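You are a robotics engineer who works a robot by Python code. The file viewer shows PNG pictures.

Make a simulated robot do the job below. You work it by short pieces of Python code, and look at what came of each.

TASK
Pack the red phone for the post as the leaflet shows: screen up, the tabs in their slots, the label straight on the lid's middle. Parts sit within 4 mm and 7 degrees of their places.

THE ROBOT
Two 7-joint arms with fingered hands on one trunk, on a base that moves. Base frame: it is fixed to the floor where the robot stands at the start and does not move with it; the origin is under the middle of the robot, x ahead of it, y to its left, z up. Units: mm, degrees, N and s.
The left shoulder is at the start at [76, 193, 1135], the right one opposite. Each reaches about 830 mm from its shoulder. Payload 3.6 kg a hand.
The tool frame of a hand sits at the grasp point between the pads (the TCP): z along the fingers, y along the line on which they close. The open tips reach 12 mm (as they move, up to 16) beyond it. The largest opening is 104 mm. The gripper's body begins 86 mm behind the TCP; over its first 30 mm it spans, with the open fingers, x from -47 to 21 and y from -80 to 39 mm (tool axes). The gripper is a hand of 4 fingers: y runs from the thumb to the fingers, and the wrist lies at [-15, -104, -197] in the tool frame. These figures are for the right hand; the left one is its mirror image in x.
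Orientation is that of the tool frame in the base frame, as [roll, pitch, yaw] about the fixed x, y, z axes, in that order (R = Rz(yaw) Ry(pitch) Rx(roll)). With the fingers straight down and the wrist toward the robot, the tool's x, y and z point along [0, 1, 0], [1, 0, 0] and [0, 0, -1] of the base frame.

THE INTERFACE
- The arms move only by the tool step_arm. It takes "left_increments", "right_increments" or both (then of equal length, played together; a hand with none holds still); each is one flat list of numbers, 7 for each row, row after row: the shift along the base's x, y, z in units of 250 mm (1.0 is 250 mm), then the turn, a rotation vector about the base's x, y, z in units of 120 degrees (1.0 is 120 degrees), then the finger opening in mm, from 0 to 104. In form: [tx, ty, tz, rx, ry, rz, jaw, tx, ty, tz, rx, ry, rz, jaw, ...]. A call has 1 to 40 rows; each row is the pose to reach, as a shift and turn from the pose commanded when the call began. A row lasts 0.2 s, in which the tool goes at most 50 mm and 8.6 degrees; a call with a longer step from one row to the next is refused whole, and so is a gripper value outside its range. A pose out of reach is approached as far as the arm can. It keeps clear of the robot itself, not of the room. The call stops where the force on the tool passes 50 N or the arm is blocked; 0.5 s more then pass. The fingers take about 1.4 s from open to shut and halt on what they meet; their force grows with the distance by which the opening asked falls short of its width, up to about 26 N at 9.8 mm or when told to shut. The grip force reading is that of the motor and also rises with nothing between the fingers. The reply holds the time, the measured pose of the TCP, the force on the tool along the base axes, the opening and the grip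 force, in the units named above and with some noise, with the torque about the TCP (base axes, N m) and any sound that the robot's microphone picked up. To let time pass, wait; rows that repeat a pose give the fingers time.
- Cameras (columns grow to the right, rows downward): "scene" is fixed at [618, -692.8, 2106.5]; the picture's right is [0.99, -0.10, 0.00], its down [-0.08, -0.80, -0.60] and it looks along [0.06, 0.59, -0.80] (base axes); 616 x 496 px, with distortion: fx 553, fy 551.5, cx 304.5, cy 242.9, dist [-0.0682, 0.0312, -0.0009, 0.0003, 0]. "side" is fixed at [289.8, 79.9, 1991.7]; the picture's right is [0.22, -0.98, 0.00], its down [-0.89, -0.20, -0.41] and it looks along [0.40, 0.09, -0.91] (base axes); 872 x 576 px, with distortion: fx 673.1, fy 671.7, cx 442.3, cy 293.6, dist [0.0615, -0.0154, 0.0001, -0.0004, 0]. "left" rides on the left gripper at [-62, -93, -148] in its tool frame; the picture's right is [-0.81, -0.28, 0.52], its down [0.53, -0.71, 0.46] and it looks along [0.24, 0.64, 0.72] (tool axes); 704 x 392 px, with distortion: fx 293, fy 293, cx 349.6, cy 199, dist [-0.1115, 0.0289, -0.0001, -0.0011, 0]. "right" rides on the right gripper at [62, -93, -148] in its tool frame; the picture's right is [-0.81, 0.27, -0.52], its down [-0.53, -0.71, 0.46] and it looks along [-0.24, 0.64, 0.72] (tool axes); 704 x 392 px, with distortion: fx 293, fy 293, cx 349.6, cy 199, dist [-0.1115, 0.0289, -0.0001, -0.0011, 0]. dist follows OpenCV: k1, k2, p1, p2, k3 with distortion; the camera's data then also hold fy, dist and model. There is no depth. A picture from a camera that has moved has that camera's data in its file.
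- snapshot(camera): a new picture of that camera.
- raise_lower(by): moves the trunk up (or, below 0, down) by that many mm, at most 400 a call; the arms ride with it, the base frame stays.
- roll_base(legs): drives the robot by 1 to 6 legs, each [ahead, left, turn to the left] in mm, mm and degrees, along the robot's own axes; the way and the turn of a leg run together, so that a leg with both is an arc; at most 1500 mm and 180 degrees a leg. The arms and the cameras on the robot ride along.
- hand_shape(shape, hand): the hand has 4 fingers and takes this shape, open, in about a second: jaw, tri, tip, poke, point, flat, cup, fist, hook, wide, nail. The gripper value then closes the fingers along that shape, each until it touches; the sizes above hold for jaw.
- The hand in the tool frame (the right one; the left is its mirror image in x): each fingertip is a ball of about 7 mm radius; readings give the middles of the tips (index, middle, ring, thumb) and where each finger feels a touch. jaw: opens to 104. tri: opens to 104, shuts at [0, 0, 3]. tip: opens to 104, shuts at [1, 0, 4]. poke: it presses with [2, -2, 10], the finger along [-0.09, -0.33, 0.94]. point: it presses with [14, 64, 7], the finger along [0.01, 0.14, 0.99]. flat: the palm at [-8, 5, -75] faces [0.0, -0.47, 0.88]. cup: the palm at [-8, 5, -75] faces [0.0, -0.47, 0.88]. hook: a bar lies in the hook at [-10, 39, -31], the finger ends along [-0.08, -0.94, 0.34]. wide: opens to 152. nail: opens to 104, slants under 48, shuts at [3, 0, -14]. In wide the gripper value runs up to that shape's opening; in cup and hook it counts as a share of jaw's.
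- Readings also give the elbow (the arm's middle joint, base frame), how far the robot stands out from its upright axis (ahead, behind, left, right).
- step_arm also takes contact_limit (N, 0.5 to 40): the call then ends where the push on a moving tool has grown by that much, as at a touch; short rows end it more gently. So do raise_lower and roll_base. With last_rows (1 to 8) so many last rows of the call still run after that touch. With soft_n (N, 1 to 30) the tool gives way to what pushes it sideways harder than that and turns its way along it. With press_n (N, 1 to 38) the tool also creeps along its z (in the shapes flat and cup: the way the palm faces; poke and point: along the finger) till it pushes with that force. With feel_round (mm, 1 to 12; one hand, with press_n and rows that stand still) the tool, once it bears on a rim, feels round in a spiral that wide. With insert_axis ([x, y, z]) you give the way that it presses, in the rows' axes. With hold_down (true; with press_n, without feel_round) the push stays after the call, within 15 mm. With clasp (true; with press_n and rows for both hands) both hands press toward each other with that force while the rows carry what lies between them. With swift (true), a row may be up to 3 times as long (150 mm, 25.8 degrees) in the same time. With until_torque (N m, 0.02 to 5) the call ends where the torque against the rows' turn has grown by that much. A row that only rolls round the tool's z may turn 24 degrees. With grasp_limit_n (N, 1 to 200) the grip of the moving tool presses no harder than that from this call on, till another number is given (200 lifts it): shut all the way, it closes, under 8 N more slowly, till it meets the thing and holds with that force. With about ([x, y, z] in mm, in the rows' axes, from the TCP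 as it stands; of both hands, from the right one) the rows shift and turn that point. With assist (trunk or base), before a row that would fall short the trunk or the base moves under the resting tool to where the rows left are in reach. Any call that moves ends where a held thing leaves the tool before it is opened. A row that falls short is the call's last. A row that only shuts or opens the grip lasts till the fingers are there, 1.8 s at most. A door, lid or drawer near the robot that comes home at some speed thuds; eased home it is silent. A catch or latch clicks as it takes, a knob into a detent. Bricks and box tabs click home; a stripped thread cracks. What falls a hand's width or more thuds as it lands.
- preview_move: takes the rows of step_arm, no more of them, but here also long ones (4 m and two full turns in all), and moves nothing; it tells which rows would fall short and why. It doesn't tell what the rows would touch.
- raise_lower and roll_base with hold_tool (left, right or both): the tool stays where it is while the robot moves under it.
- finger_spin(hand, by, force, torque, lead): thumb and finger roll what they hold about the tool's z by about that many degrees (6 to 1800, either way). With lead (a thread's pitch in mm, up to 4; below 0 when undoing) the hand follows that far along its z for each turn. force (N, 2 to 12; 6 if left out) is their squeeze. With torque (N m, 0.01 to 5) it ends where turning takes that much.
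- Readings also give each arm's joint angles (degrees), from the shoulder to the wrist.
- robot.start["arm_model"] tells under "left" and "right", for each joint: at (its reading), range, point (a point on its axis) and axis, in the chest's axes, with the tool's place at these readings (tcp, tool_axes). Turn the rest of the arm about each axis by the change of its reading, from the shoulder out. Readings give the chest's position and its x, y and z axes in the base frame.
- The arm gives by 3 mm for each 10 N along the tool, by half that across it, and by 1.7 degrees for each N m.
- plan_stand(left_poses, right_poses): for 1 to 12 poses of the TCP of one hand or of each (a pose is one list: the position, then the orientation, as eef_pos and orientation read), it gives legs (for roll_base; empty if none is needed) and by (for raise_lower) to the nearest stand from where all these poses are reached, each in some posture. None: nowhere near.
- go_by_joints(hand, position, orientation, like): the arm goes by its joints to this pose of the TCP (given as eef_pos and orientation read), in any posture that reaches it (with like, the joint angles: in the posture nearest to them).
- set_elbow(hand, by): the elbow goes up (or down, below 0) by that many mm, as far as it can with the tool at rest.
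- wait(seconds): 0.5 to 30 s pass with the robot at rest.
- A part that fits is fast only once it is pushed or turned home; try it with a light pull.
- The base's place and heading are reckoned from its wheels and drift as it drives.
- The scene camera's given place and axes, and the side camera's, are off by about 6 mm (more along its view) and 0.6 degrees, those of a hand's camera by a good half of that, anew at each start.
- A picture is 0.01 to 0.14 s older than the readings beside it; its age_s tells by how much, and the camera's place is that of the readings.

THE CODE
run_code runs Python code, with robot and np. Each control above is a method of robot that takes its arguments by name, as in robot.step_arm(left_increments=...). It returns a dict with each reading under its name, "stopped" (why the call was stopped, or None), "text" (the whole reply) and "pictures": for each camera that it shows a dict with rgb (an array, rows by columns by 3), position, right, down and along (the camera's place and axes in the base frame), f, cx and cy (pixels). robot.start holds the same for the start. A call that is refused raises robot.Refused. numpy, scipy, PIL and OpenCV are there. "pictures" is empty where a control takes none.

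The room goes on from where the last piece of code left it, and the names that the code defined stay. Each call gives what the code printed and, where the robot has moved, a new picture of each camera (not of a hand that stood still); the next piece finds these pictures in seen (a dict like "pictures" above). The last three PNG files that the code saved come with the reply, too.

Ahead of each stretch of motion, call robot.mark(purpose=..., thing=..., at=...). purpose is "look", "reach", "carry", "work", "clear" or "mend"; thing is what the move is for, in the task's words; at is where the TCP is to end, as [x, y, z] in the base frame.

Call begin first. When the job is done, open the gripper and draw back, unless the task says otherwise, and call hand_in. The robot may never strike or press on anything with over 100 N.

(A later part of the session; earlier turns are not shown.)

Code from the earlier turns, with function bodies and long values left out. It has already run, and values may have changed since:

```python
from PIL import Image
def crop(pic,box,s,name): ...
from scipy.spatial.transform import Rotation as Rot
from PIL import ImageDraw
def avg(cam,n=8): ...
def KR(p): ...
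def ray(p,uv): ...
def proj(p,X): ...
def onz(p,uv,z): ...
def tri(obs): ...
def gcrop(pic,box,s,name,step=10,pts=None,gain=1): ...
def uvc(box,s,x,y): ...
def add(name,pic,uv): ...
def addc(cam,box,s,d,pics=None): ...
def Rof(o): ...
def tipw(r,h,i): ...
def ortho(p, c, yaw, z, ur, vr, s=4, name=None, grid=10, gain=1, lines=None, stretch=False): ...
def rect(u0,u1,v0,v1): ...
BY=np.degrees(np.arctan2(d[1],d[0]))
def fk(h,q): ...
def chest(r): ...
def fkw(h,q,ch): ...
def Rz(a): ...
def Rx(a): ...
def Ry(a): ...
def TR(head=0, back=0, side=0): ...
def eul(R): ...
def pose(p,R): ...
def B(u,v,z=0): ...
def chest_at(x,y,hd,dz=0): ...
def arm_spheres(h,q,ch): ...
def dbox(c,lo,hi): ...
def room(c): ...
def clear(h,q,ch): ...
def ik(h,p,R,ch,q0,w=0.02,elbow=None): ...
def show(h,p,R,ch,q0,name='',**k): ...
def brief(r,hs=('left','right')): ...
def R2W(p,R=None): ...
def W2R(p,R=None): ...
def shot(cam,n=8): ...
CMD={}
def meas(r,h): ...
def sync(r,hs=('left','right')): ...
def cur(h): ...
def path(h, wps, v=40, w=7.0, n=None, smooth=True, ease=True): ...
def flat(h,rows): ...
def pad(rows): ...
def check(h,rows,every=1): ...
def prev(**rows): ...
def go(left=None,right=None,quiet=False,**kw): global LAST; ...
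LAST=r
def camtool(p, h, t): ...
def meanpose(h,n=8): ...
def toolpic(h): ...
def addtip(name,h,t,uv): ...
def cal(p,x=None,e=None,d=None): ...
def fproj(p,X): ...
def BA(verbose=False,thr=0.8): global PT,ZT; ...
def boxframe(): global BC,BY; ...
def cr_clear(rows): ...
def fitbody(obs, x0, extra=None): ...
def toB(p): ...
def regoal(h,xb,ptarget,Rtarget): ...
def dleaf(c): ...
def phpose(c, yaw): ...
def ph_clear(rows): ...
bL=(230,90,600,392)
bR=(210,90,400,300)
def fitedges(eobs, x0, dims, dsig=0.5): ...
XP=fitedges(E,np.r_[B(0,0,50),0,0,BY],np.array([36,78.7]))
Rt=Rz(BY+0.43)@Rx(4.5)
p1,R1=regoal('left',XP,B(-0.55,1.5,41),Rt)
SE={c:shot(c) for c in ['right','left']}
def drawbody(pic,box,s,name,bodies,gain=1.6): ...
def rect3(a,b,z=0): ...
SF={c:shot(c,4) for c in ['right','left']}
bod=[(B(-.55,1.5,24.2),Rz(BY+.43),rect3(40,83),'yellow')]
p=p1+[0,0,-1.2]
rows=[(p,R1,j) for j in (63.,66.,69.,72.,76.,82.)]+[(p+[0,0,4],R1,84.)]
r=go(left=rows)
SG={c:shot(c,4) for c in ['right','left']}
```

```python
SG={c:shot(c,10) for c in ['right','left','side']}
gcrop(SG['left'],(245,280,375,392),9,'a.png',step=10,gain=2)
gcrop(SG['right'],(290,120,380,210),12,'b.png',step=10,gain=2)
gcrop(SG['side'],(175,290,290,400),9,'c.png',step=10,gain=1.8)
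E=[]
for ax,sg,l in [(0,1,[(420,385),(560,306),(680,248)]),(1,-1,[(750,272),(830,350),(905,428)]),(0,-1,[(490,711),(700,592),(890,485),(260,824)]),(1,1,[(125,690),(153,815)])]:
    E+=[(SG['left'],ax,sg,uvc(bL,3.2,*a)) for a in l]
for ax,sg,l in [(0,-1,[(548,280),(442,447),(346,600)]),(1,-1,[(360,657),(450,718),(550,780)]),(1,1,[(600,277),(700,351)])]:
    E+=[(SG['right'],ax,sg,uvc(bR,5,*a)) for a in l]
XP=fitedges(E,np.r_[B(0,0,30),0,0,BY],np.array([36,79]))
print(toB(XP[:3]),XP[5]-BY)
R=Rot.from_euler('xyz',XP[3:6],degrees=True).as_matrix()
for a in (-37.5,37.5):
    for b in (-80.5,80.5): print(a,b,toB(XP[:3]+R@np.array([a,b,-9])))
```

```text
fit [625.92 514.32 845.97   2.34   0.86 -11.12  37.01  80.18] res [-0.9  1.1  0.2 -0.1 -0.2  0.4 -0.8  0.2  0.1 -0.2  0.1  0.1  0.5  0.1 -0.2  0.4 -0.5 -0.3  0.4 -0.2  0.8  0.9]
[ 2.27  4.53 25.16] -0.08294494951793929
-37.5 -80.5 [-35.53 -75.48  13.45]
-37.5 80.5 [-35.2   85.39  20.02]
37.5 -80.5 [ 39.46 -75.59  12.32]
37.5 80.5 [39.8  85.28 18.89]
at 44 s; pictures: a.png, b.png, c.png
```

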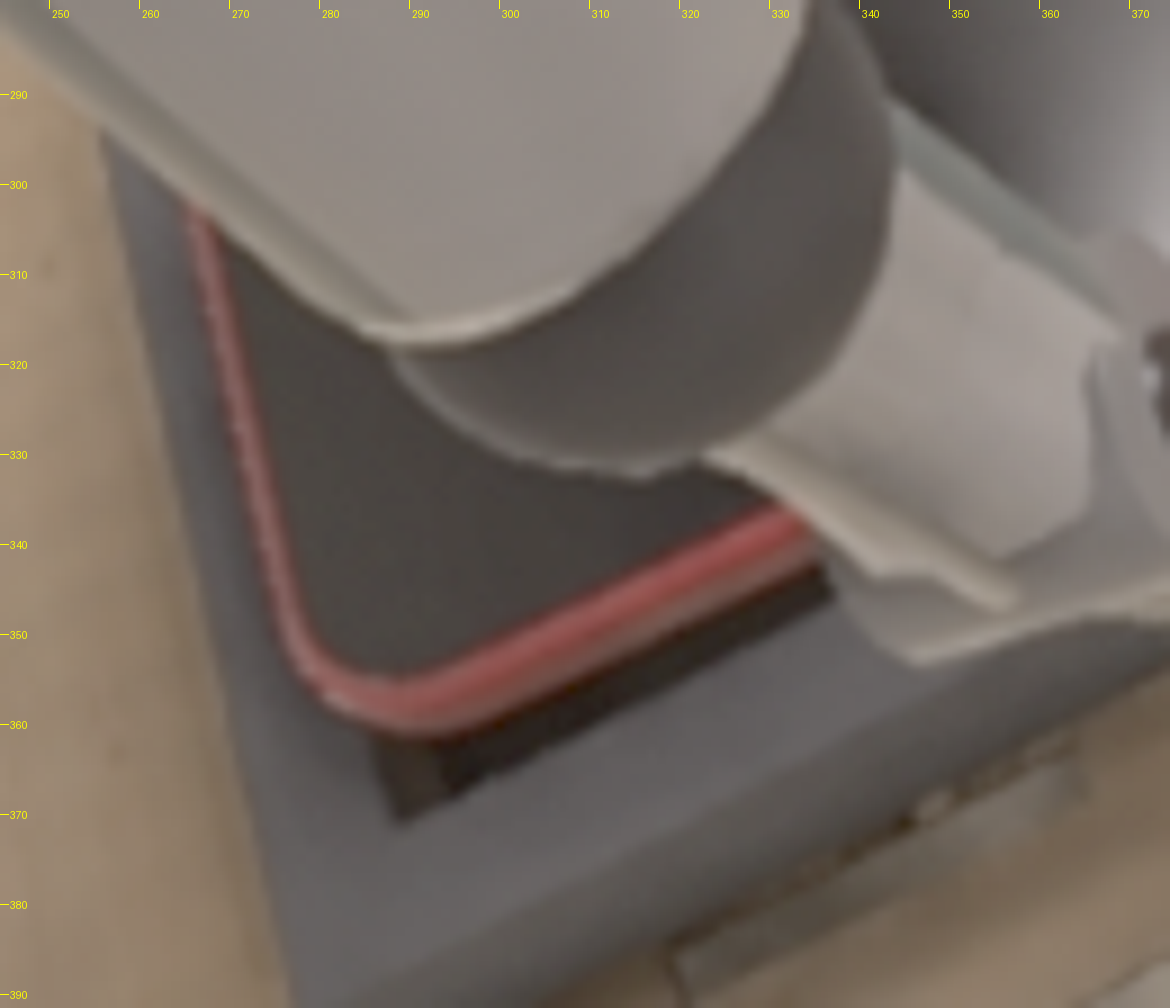

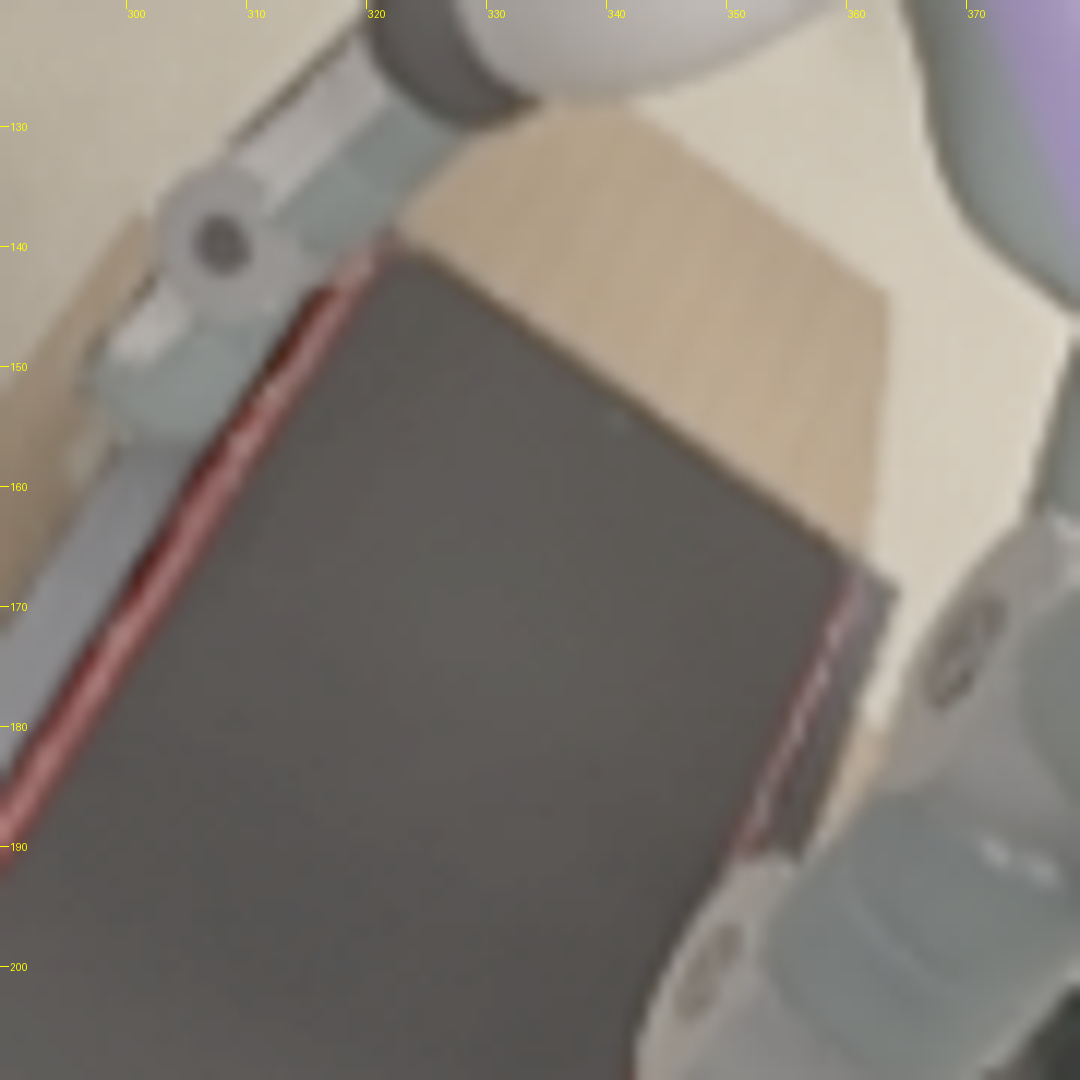

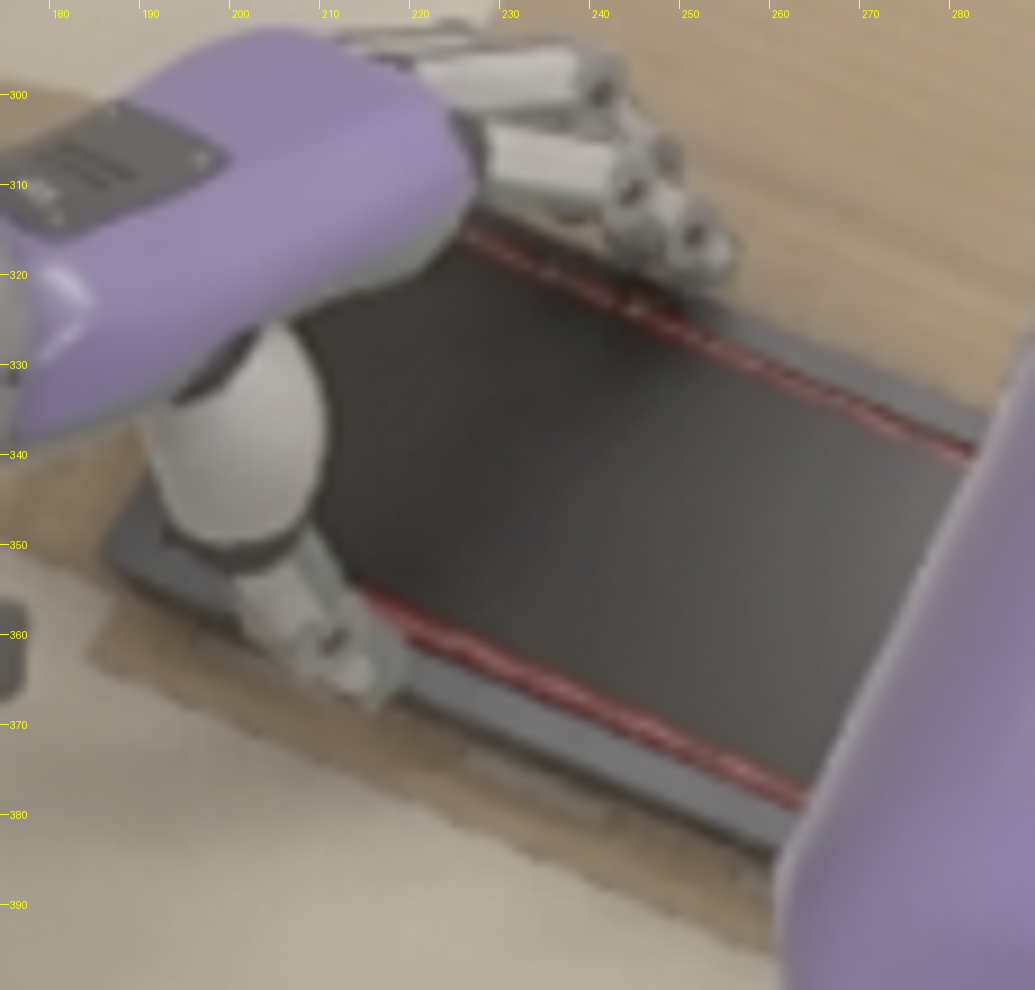

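```python
robot.mark(purpose='mend',thing='red phone',at=[float(x) for x in B(-47,103,37)])
RL=R1.copy(); ti=np.array([-6.3,48.8,4.4])
def at_tip(t,R,target): return np.array(target)-R@np.array(t)
pA=at_tip(ti,RL,B(2,99,48)); pB=at_tip(ti,RL,B(2,98,36))
for t in LAST['left_fingertips']: print(toB(pB+RL@np.array(t)))
RR=TR(BY+90,0); tm=np.array([0,9.5,4])
pR=at_tip(tm,RR,B(0,-88.5,40))
rowsL=path('left',[(cur('left')[0]+[0,8,12],RL,84),(pA,RL,84),(pB,RL,84)],v=20)
rowsR=path('right',[(pR+[0,-15,55],RR,14),(pR,RR,6)],v=24)
prev(left=rowsL,right=rowsR)
```

```text
[ 2. 98. 36.]
[  4.39 114.33  31.91]
[  7.18 130.5   32.5 ]
[-94.84 115.63  34.62]
left rows 8 min clearance (0, 'ball', 'wall') max ik err 0.0 end q [ -8.  53.  51. 109.  93. -75. -24.] elbow [243. 641. 987.]
right rows 8 min clearance (66, 'h2', 'printer') max ik err 0.0 end q [ 113.   -0.  -96.  103. -118.   53. -148.] elbow [ 639.   23. 1087.]
every row is in reach
left fingertips at the last pose, as now bent (base frame): [[644.0, 608.0, 857.0], [649.0, 623.0, 853.0], [655.0, 639.0, 853.0], [551.0, 643.0, 855.0]]
right fingertips at the last pose, as now bent (base frame): [[600.0, 444.0, 860.0], [617.0, 441.0, 860.0], [627.0, 404.0, 919.0], [598.0, 389.0, 861.0]]
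at 44 s; pictures: scene, side
```

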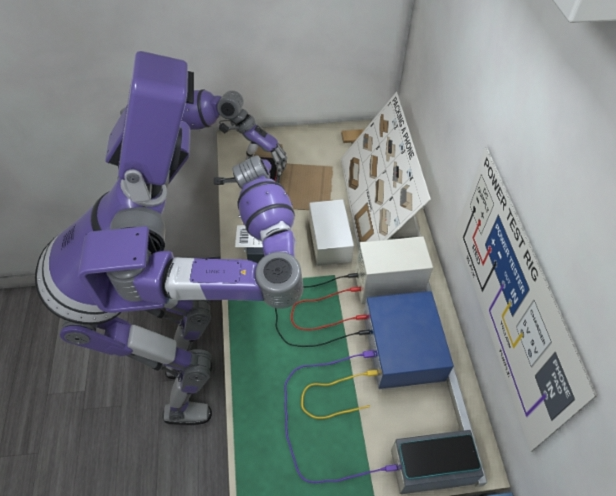

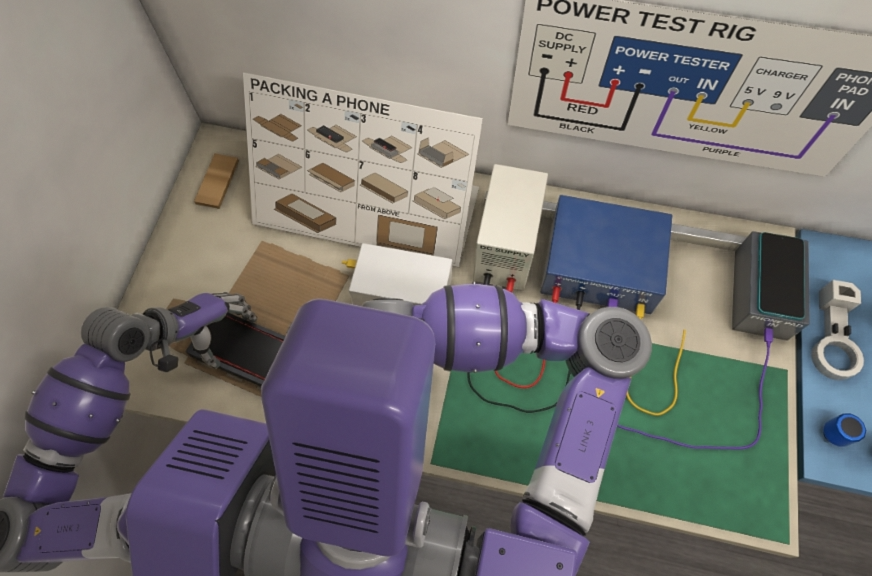

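```python
RL=TR(BY+3,0,-2)
pA=at_tip(ti,RL,B(2,99,50)); pB=at_tip(ti,RL,B(2,98,36.5))
for t in LAST['left_fingertips']: print(toB(pB+RL@np.array(t)))
rowsL=path('left',[(cur('left')[0]+[-3,10,12],TR(BY-3,1,-10),84),(pA,RL,84),(pB,RL,84)],v=20)
check('left',rowsL)
t=robot.preview_move(left_increments=flat('left',pad({'l':rowsL,'r':rowsR})['l']),right_increments=flat('right',pad({'l':rowsL,'r':rowsR})['r']))['text']; print(t)
if t.startswith('every'):
    r=go(left=rowsL,right=rowsR)
    for h in ['left','right']: print([toB(R2W(tipw(r,h,i))).round(1) for i in range(4)])
    SH={c:shot(c,6) for c in ['right','left','side']}
    gcrop(SH['left'],(250,60,620,330),3.6,'a.png',step=20,gain=1.7)
    gcrop(SH['right'],(220,60,460,330),4.5,'b.png',step=20,gain=1.7)
```

```text
[ 2.  98.  36.5]
[  1.61 115.    36.11]
[  1.78 130.88  40.26]
[-96.41  99.43  38.57]
left rows 7 min clearance (47, 'ball', 'wall') max ik err 0.0 end q [-13.  49.  53. 125.  73. -71.  -7.] elbow [217. 629. 985.]
every row is in reach
left fingertips at the last pose, as now bent (base frame): [[644.0, 608.0, 858.0], [646.0, 625.0, 857.0], [649.0, 640.0, 861.0], [546.0, 627.0, 859.0]]
right fingertips at the last pose, as now bent (base frame): [[600.0, 444.0, 860.0], [617.0, 441.0, 860.0], [627.0, 404.0, 919.0], [598.0, 389.0, 861.0]]
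t 46.1 stopped: None
left [596.0, 620.5, 862.1] [-179.8, 2.2, 82.0] F [-0.1, 0.6, 0.1] M [-0.01, -0.02, 0.01] w 83.0 gf 0.1 jaw 
   tips [[-6.3, 48.8, 4.4], [10.7, 49.3, 4.2], [26.4, 50.3, -0.5], [0.2, -49.4, 2.1]] q [-12.9, 48.9, 53.4, 124.4, 73.8, -70.7, -7.8] el [216.5, 630.6, 982.9]
right [603.6, 416.3, 864.2] [179.7, -0.4, 169.7] F [-0.7, -0.3, -0.5] M [0.02, 0.03, 0.0] w 7.6 gf 0.0 tri 
   tips [[9.2, 9.6, 3.8], [-9.0, 9.5, 3.8], [-25.7, -7.1, -56.2], [0.3, -11.1, 1.8]] q [112.4, -0.6, -95.9, 102.3, -116.8, 52.6, -149.6] el [637.9, 22.8, 1086.0]
  | left joints allow a turn about the tool's z of: [180.0, -110.0]
  | right joints allow a turn about the tool's z of: [80.0, -10.0]
  | robot x, y, heading: [254.7, 184.6, -0.2]
  | chest position: [314.7, 186.2, 1143.2]
  world left [596.77 618.84 862.1 ]
  world right [604.19 414.63 864.2 ]
[array([ 2.7, 97.6, 37. ]), array([  2.3, 114.6,  36.5]), array([  2.5, 130.5,  40.6]), array([-95.7,  99.1,  39.4])]
[array([ -9.3, -88. ,  39.7]), array([  8.9, -87.8,  39.6]), array([  26.2, -104.5,   99.4]), array([  -0.2, -108.6,   41.5])]
at 46 s; pictures: scene, right, left, side, a.png, b.png
```

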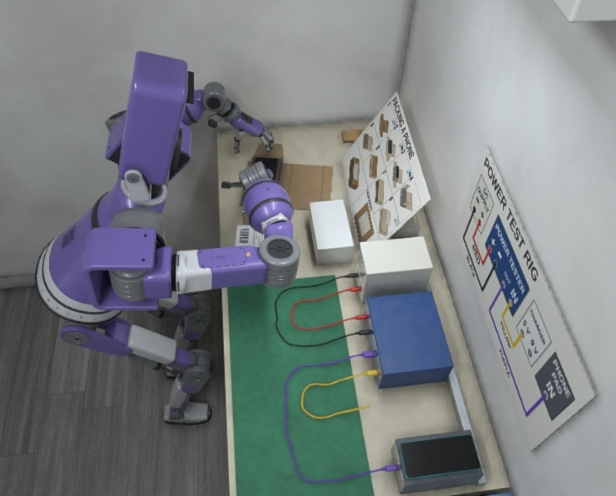

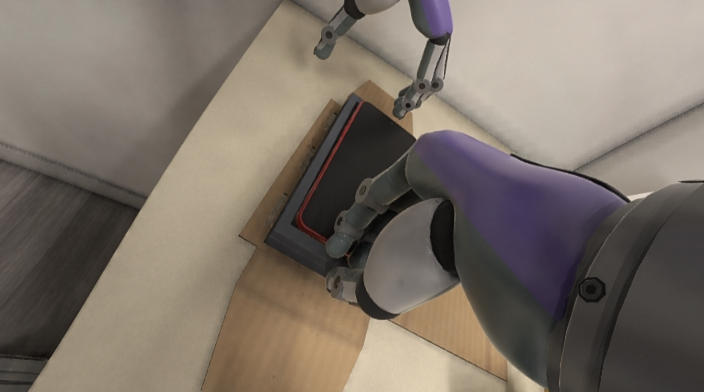

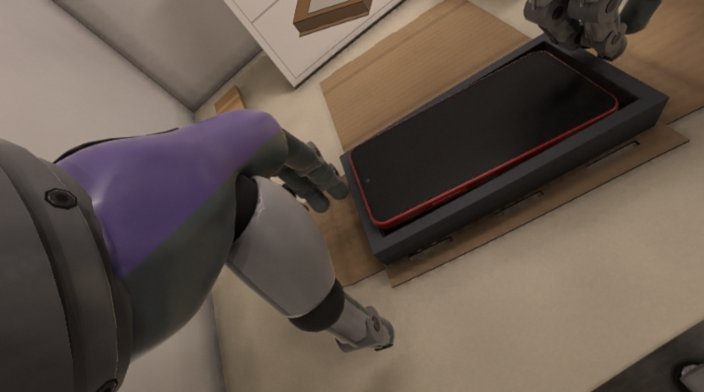

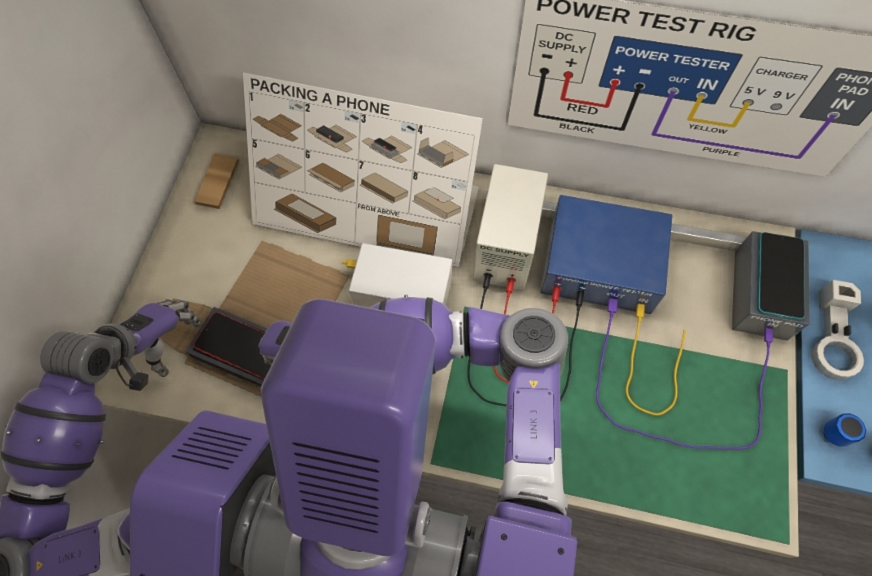

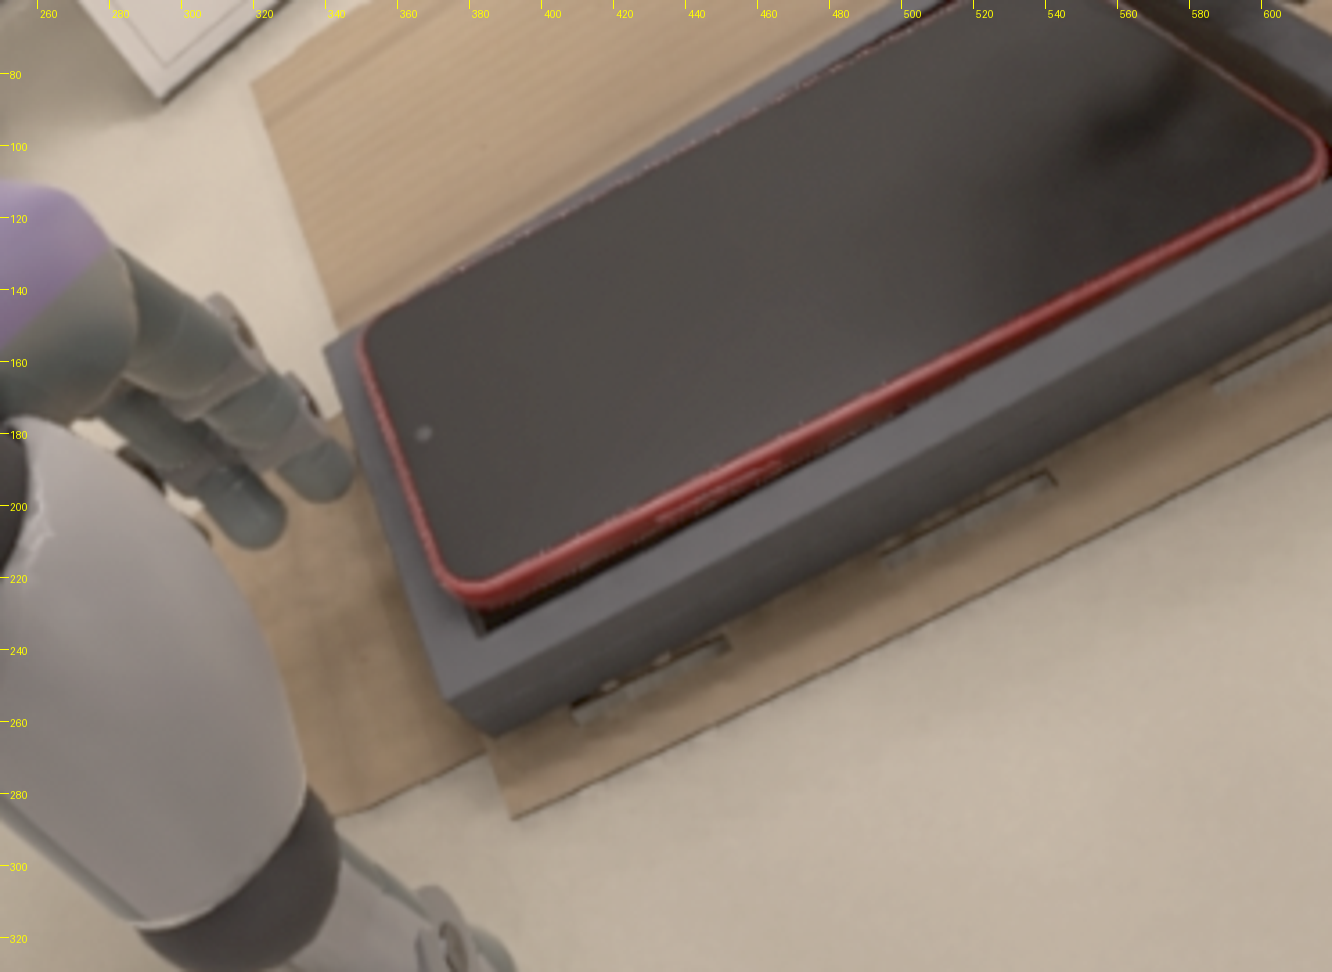

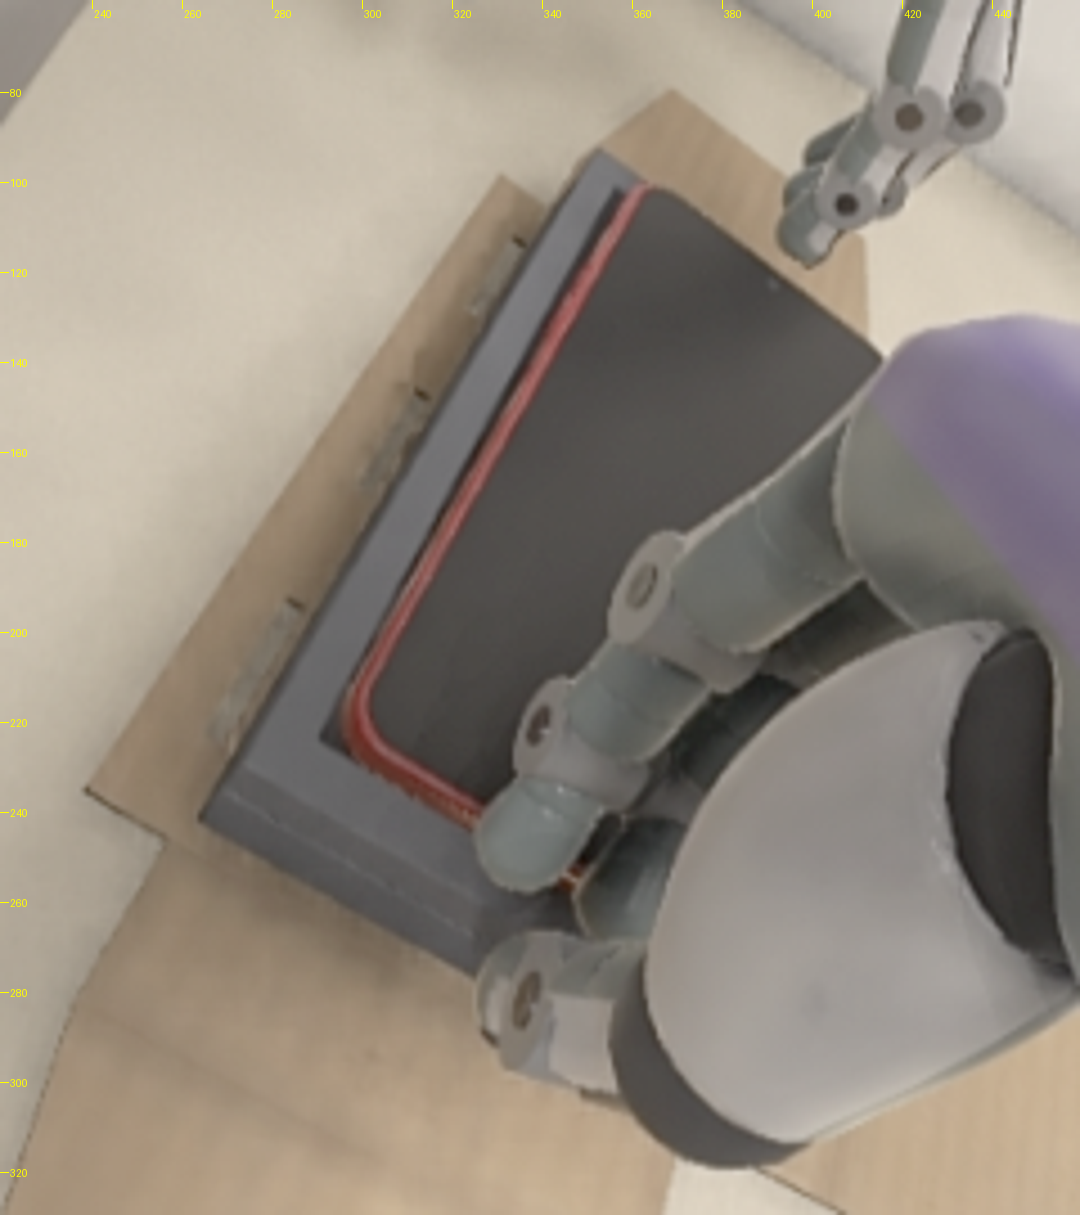

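```python
r=go(right=path('right',[(pR+[0,0,-5],RR,6)],v=5,ease=False)+[(pR+[0,0,-5],RR,6.)]*2,press_n=4,hold_down=True)
print([toB(R2W(tipw(r,'right',i))).round(1) for i in range(4)])
rows=[(at_tip(ti,RL,B(*a)),RL,84.) for a in [(2,96,34.3),(1.8,94,34),(1.3,92.3,34),(0.7,90.8,34),(0.2,89.3,34)]]
r=go(left=rows,contact_limit=6)
print([toB(R2W(tipw(r,'left',i))).round(1) for i in range(4)])
SI={c:shot(c,6) for c in ['right','left']}
gcrop(SI['left'],(250,60,620,330),3.4,'a.png',step=20,gain=1.7)
gcrop(SI['right'],(220,60,460,330),4,'b.png',step=20,gain=1.7)
```

```text
t 47.2 stopped: None
right [602.9, 416.4, 857.6] [179.6, -0.5, 169.7] F [0.5, -0.2, 5.5] M [0.07, -0.01, -0.03] w 4.9 gf 0.0 tri 
   tips [[9.2, 9.6, 3.8], [-9.2, 9.5, 3.7], [-24.8, -7.0, -54.1], [0.2, -11.2, 3.3]] q [111.6, -0.6, -96.5, 102.0, -117.8, 51.9, -149.5] el [637.1, 23.7, 1079.6]
  | right_touch: [[5.2, 11.0, 11.8], [-13.4, 8.0, 12.0], -, -]
  | right joints allow a turn about the tool's z of: [90.0, -10.0]
  | robot x, y, heading: [254.7, 184.6, -0.2]
  | chest position: [314.5, 186.1, 1143.3]
  world right [603.49 414.73 857.6 ]
[array([-10. , -88. ,  33.1]), array([  8.4, -87.9,  33.1]), array([  24.7, -104.6,   90.6]), array([  -0.8, -108.7,   33.4])]
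t 48.7 stopped: None
left [593.3, 612.3, 859.2] [-179.8, 2.2, 82.1] F [0.4, 1.2, -0.3] M [0.03, -0.02, 0.04] w 83.0 gf 0.2 jaw 
   tips [[-6.3, 48.8, 4.4], [10.7, 49.3, 4.2], [26.4, 50.3, -0.5], [0.2, -49.4, 2.1]] q [-13.3, 48.1, 52.9, 126.0, 72.8, -70.6, -6.7] el [212.7, 627.3, 984.9]
  | left_touch: [[-11.6, 49.0, 5.3], -, -, -]
  | right_touch: [[4.6, 11.9, 12.1], -, -, -]
  | left joints allow a turn about the tool's z of: [190.0, -80.0]
  | robot x, y, heading: [254.8, 184.6, -0.2]
  | chest position: [314.6, 186.1, 1143.3]
  world left [594.06 610.64 859.2 ]
[array([ 1.6, 89.1, 34.1]), array([  1.2, 106.1,  33.6]), array([  1.4, 122. ,  37.7]), array([-96.8,  90.4,  36.5])]
at 49 s; pictures: scene, right, left, side, a.png, b.png
```

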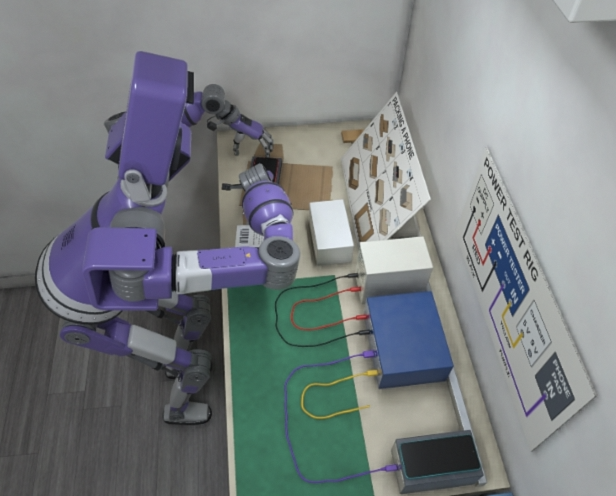

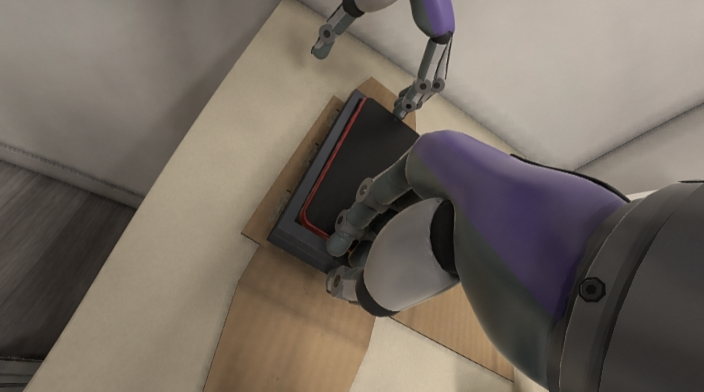

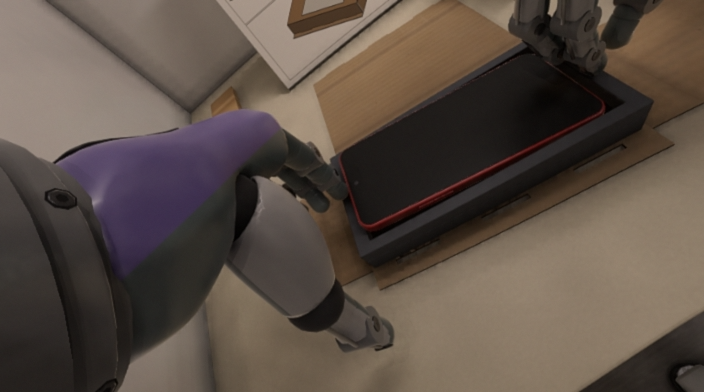

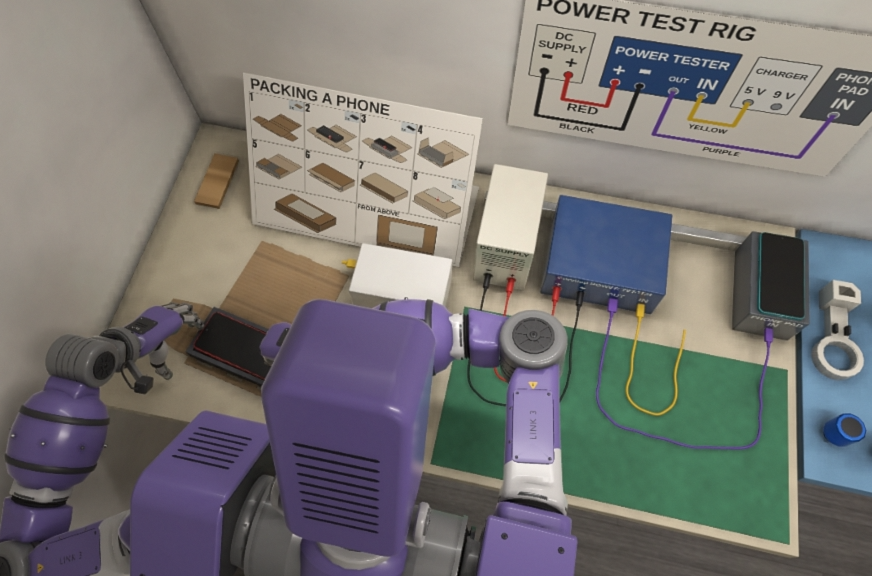

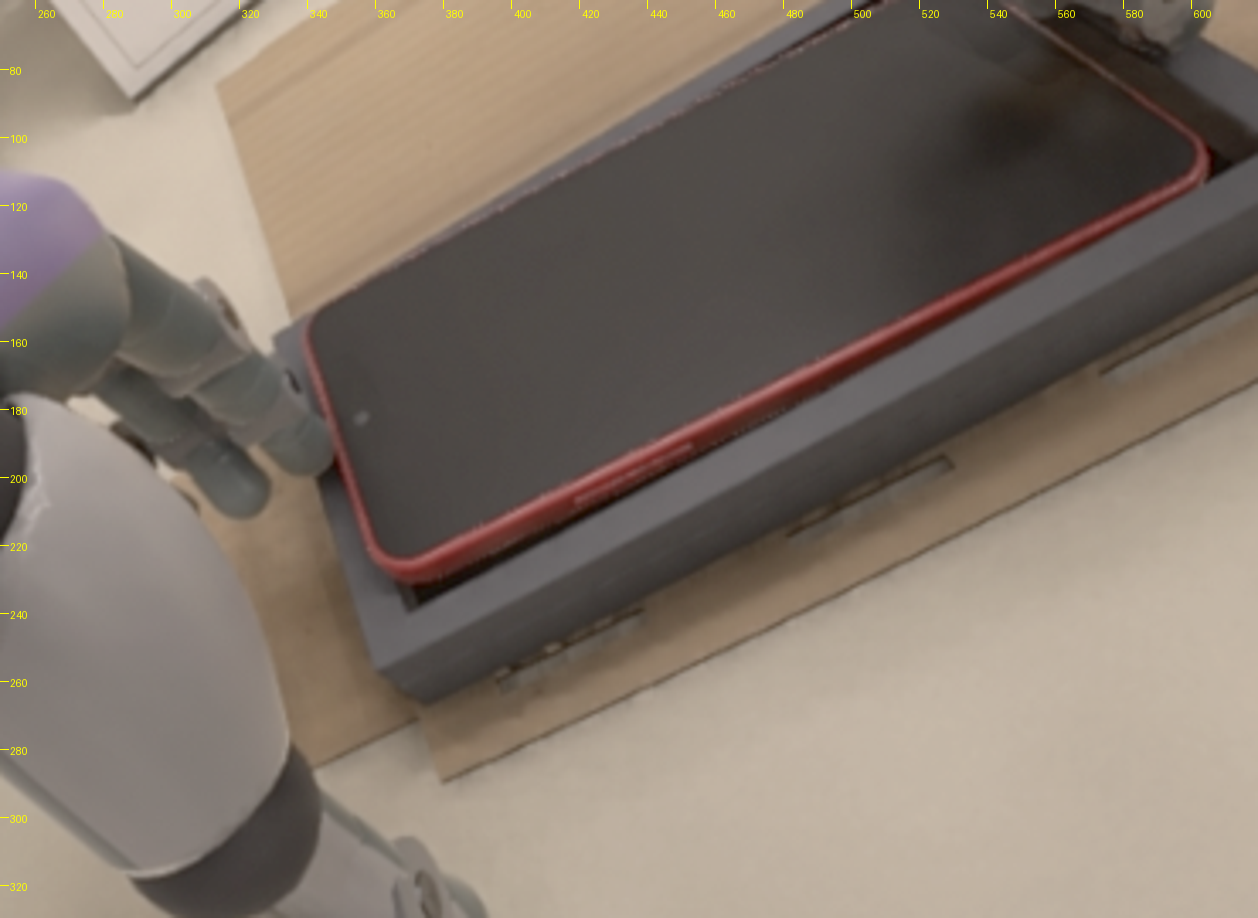

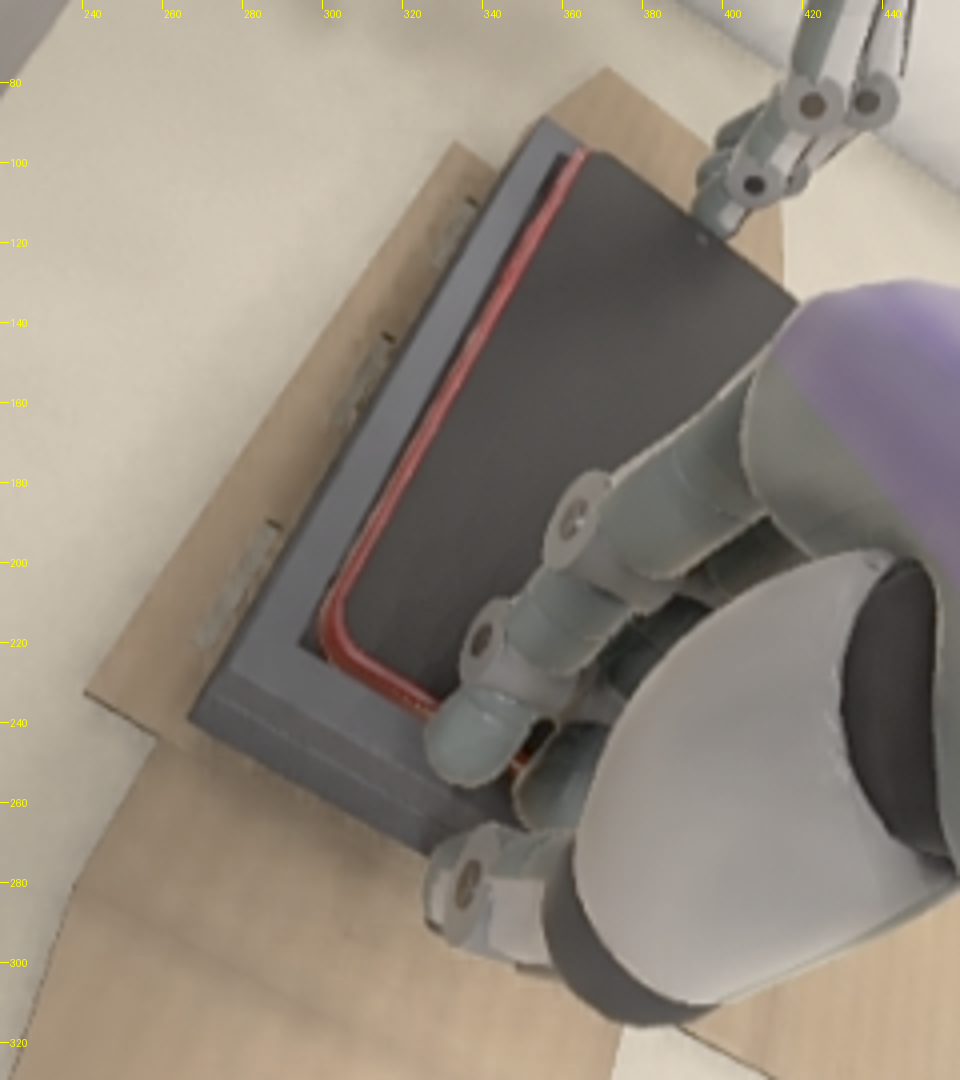

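```python
rows=[(at_tip(ti,RL,B(*a)),RL,84.) for a in [(-0.6,88,34),(-1.4,86.8,34),(-2.0,85.6,34)]]
r=go(left=rows,contact_limit=6)
print([toB(R2W(tipw(r,'left',i))).round(1) for i in range(4)])
SI={c:shot(c,6) for c in ['right','left']}
gcrop(SI['left'],(250,30,680,330),3,'a.png',step=20,gain=1.7)
gcrop(SI['right'],(220,60,460,330),4,'b.png',step=20,gain=1.7)
```

```text
t 49.8 stopped: None
left [589.0, 610.5, 859.6] [-179.9, 2.2, 82.0] F [-0.8, -0.4, 0.1] M [0.04, -0.01, -0.01] w 83.0 gf 0.1 jaw 
   tips [[-6.3, 48.8, 4.4], [10.7, 49.3, 4.2], [26.4, 50.3, -0.5], [0.2, -49.4, 2.1]] q [-13.8, 47.3, 53.4, 127.2, 72.6, -70.8, -6.4] el [206.9, 624.9, 985.1]
  | right_touch: [[6.0, 12.4, 11.5], -, -, -]
  | left joints allow a turn about the tool's z of: [190.0, -80.0]
  | robot x, y, heading: [254.7, 184.6, -0.2]
  | chest position: [314.6, 186.1, 1143.2]
  world left [589.76 608.85 859.6 ]
[array([-2.3, 86.5, 34.6]), array([ -2.6, 103.5,  34.1]), array([ -2.5, 119.4,  38.2]), array([-100.7,   87.9,   36.8])]
at 50 s; pictures: scene, left, side, a.png, b.png
```

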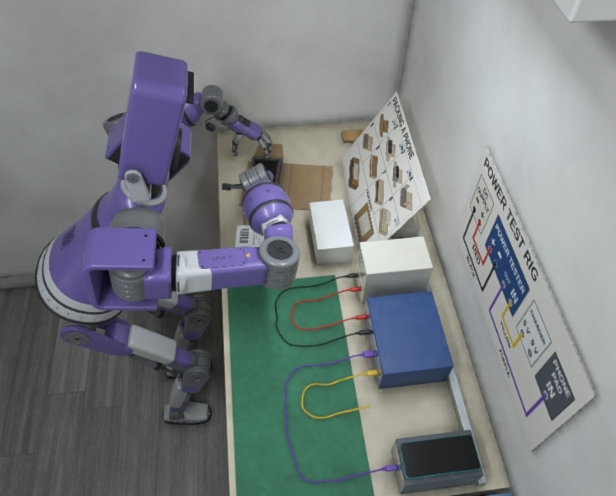

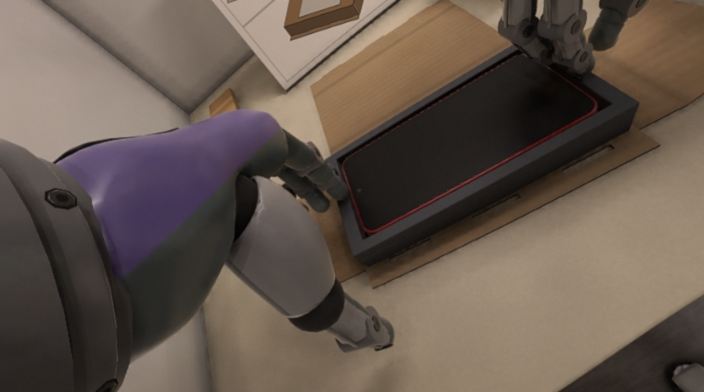

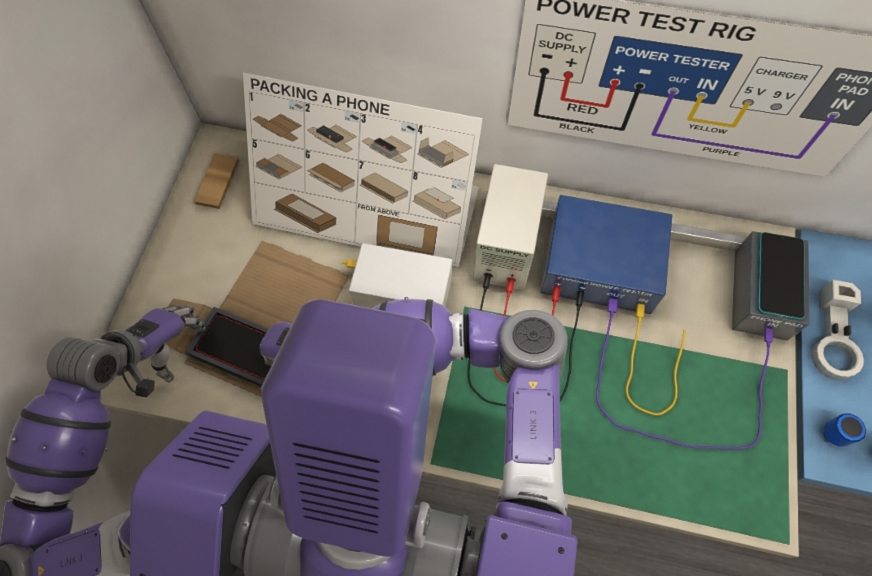

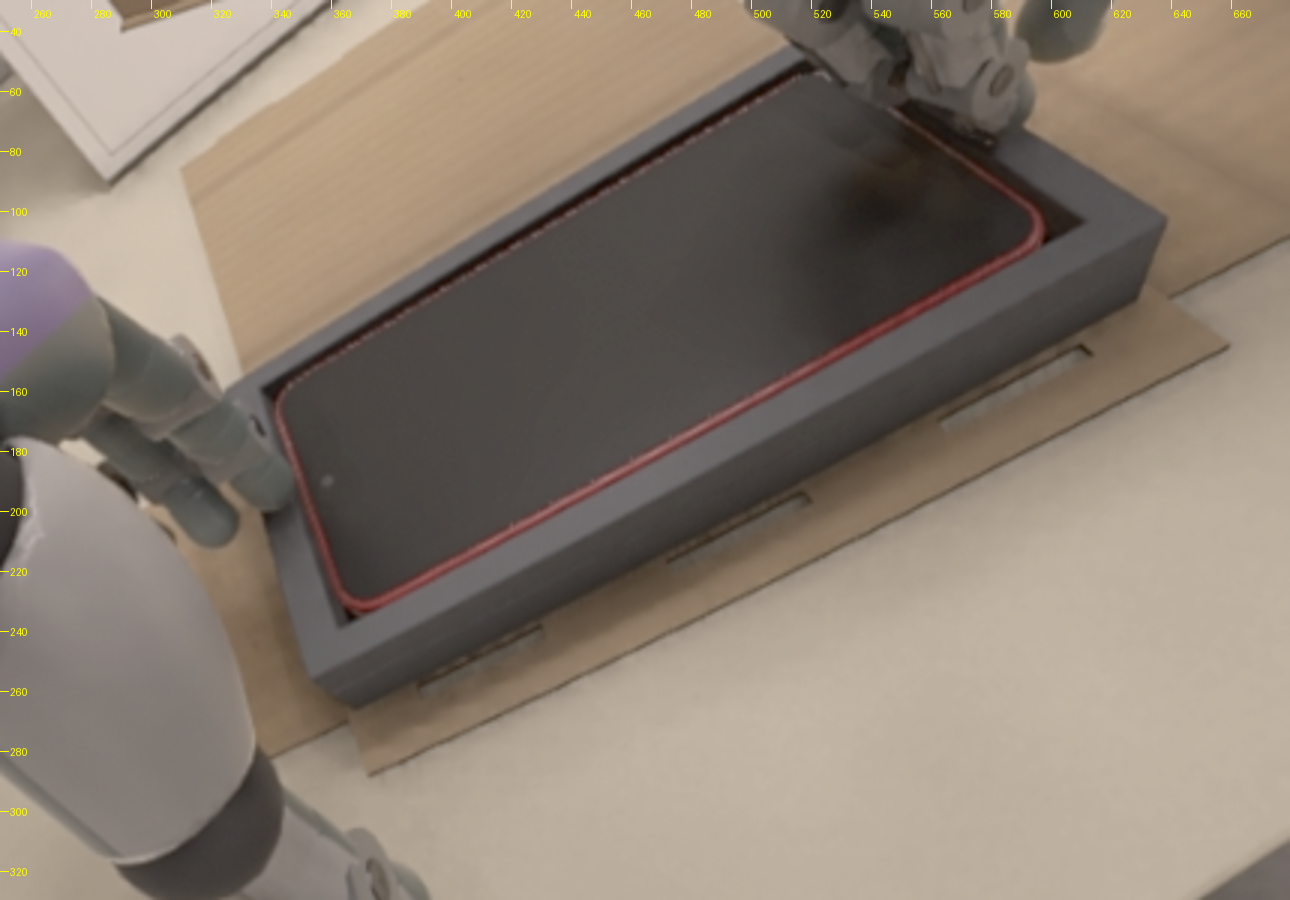

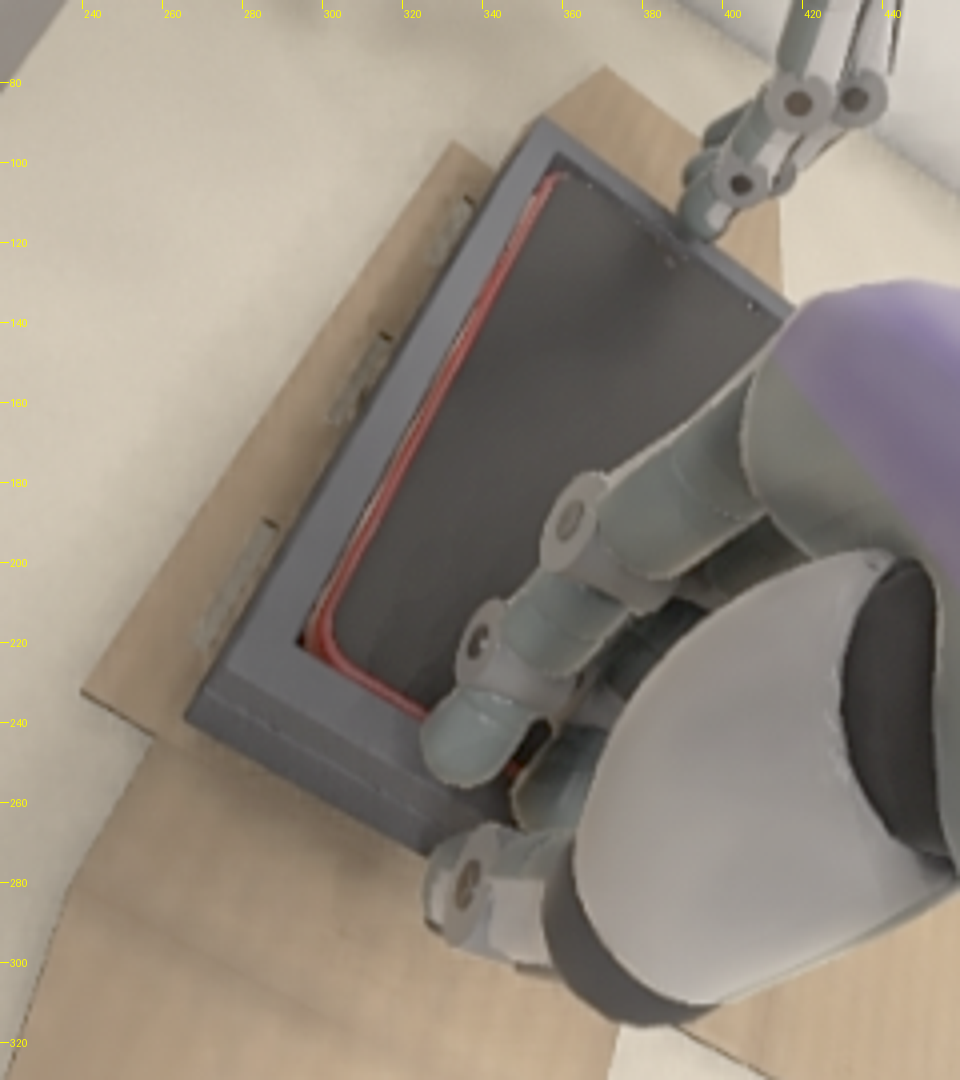

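```python
robot.mark(purpose='reach',thing='left side flap',at=[float(x) for x in B(0,172,12)])
RF=TR(BY+90,0,0)
rows=path('left',[(cur('left')[0]+[0,3,22],RL,84),(B(-15,135,75),TR(BY+45),84),(B(0,160,60),RF,84)],v=25,w=7)
check('left',rows)
t=robot.preview_move(left_increments=flat('left',rows))['text']; print(t)
if t.startswith('every'):
    r=go(left=rows,quiet=True); print(r['stopped'])
    r=robot.hand_shape(shape='nail',hand='left'); LAST=r; brief(r); CMD['left'][2]=104.
```

```text
left rows 15 min clearance (28, 'el', 'wall') max ik err 0.0 end q [  24.   73.    7.  121.   38. -107.   99.] elbow [ 353.  678. 1042.]
every row is in reach
left fingertips at the last pose, as now bent (base frame): [[668.0, 716.0, 877.0], [652.0, 719.0, 877.0], [636.0, 723.0, 881.0], [644.0, 620.0, 878.0]]
None
t 54.1 stopped: None
left [652.2, 668.4, 880.6] [-179.9, 0.1, 168.8] F [0.2, -0.5, -0.1] M [0.01, 0.01, 0.01] w 96.5 gf 0.1 nail 
   tips [[-1.3, 57.6, 2.3], [8.9, -2.8, -45.9], [24.8, -6.9, -52.3], [-0.4, -59.0, 1.3]] q [16.7, 82.8, 7.7, 120.9, 45.5, -99.6, 106.4] el [352.3, 687.4, 1094.5]
right [602.6, 416.4, 856.6] [179.6, -0.5, 169.7] F [-0.1, 0.6, 4.1] M [0.03, -0.05, 0.02] w 5.8 gf 0.0 tri 
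   tips [[7.1, 9.7, 3.8], [-9.2, 9.5, 3.7], [-24.8, -7.0, -54.1], [0.2, -11.2, 3.3]] q [111.5, -0.7, -96.6, 102.0, -117.8, 51.8, -149.5] el [637.1, 23.7, 1079.6]
  | right_touch: [[5.7, 10.7, 12.5], [-13.7, 8.0, 11.5], -, -]
  | robot x, y, heading: [254.7, 184.6, -0.2]
  | chest position: [313.3, 185.6, 1143.6]
at 54 s; pictures: scene, left, side
```

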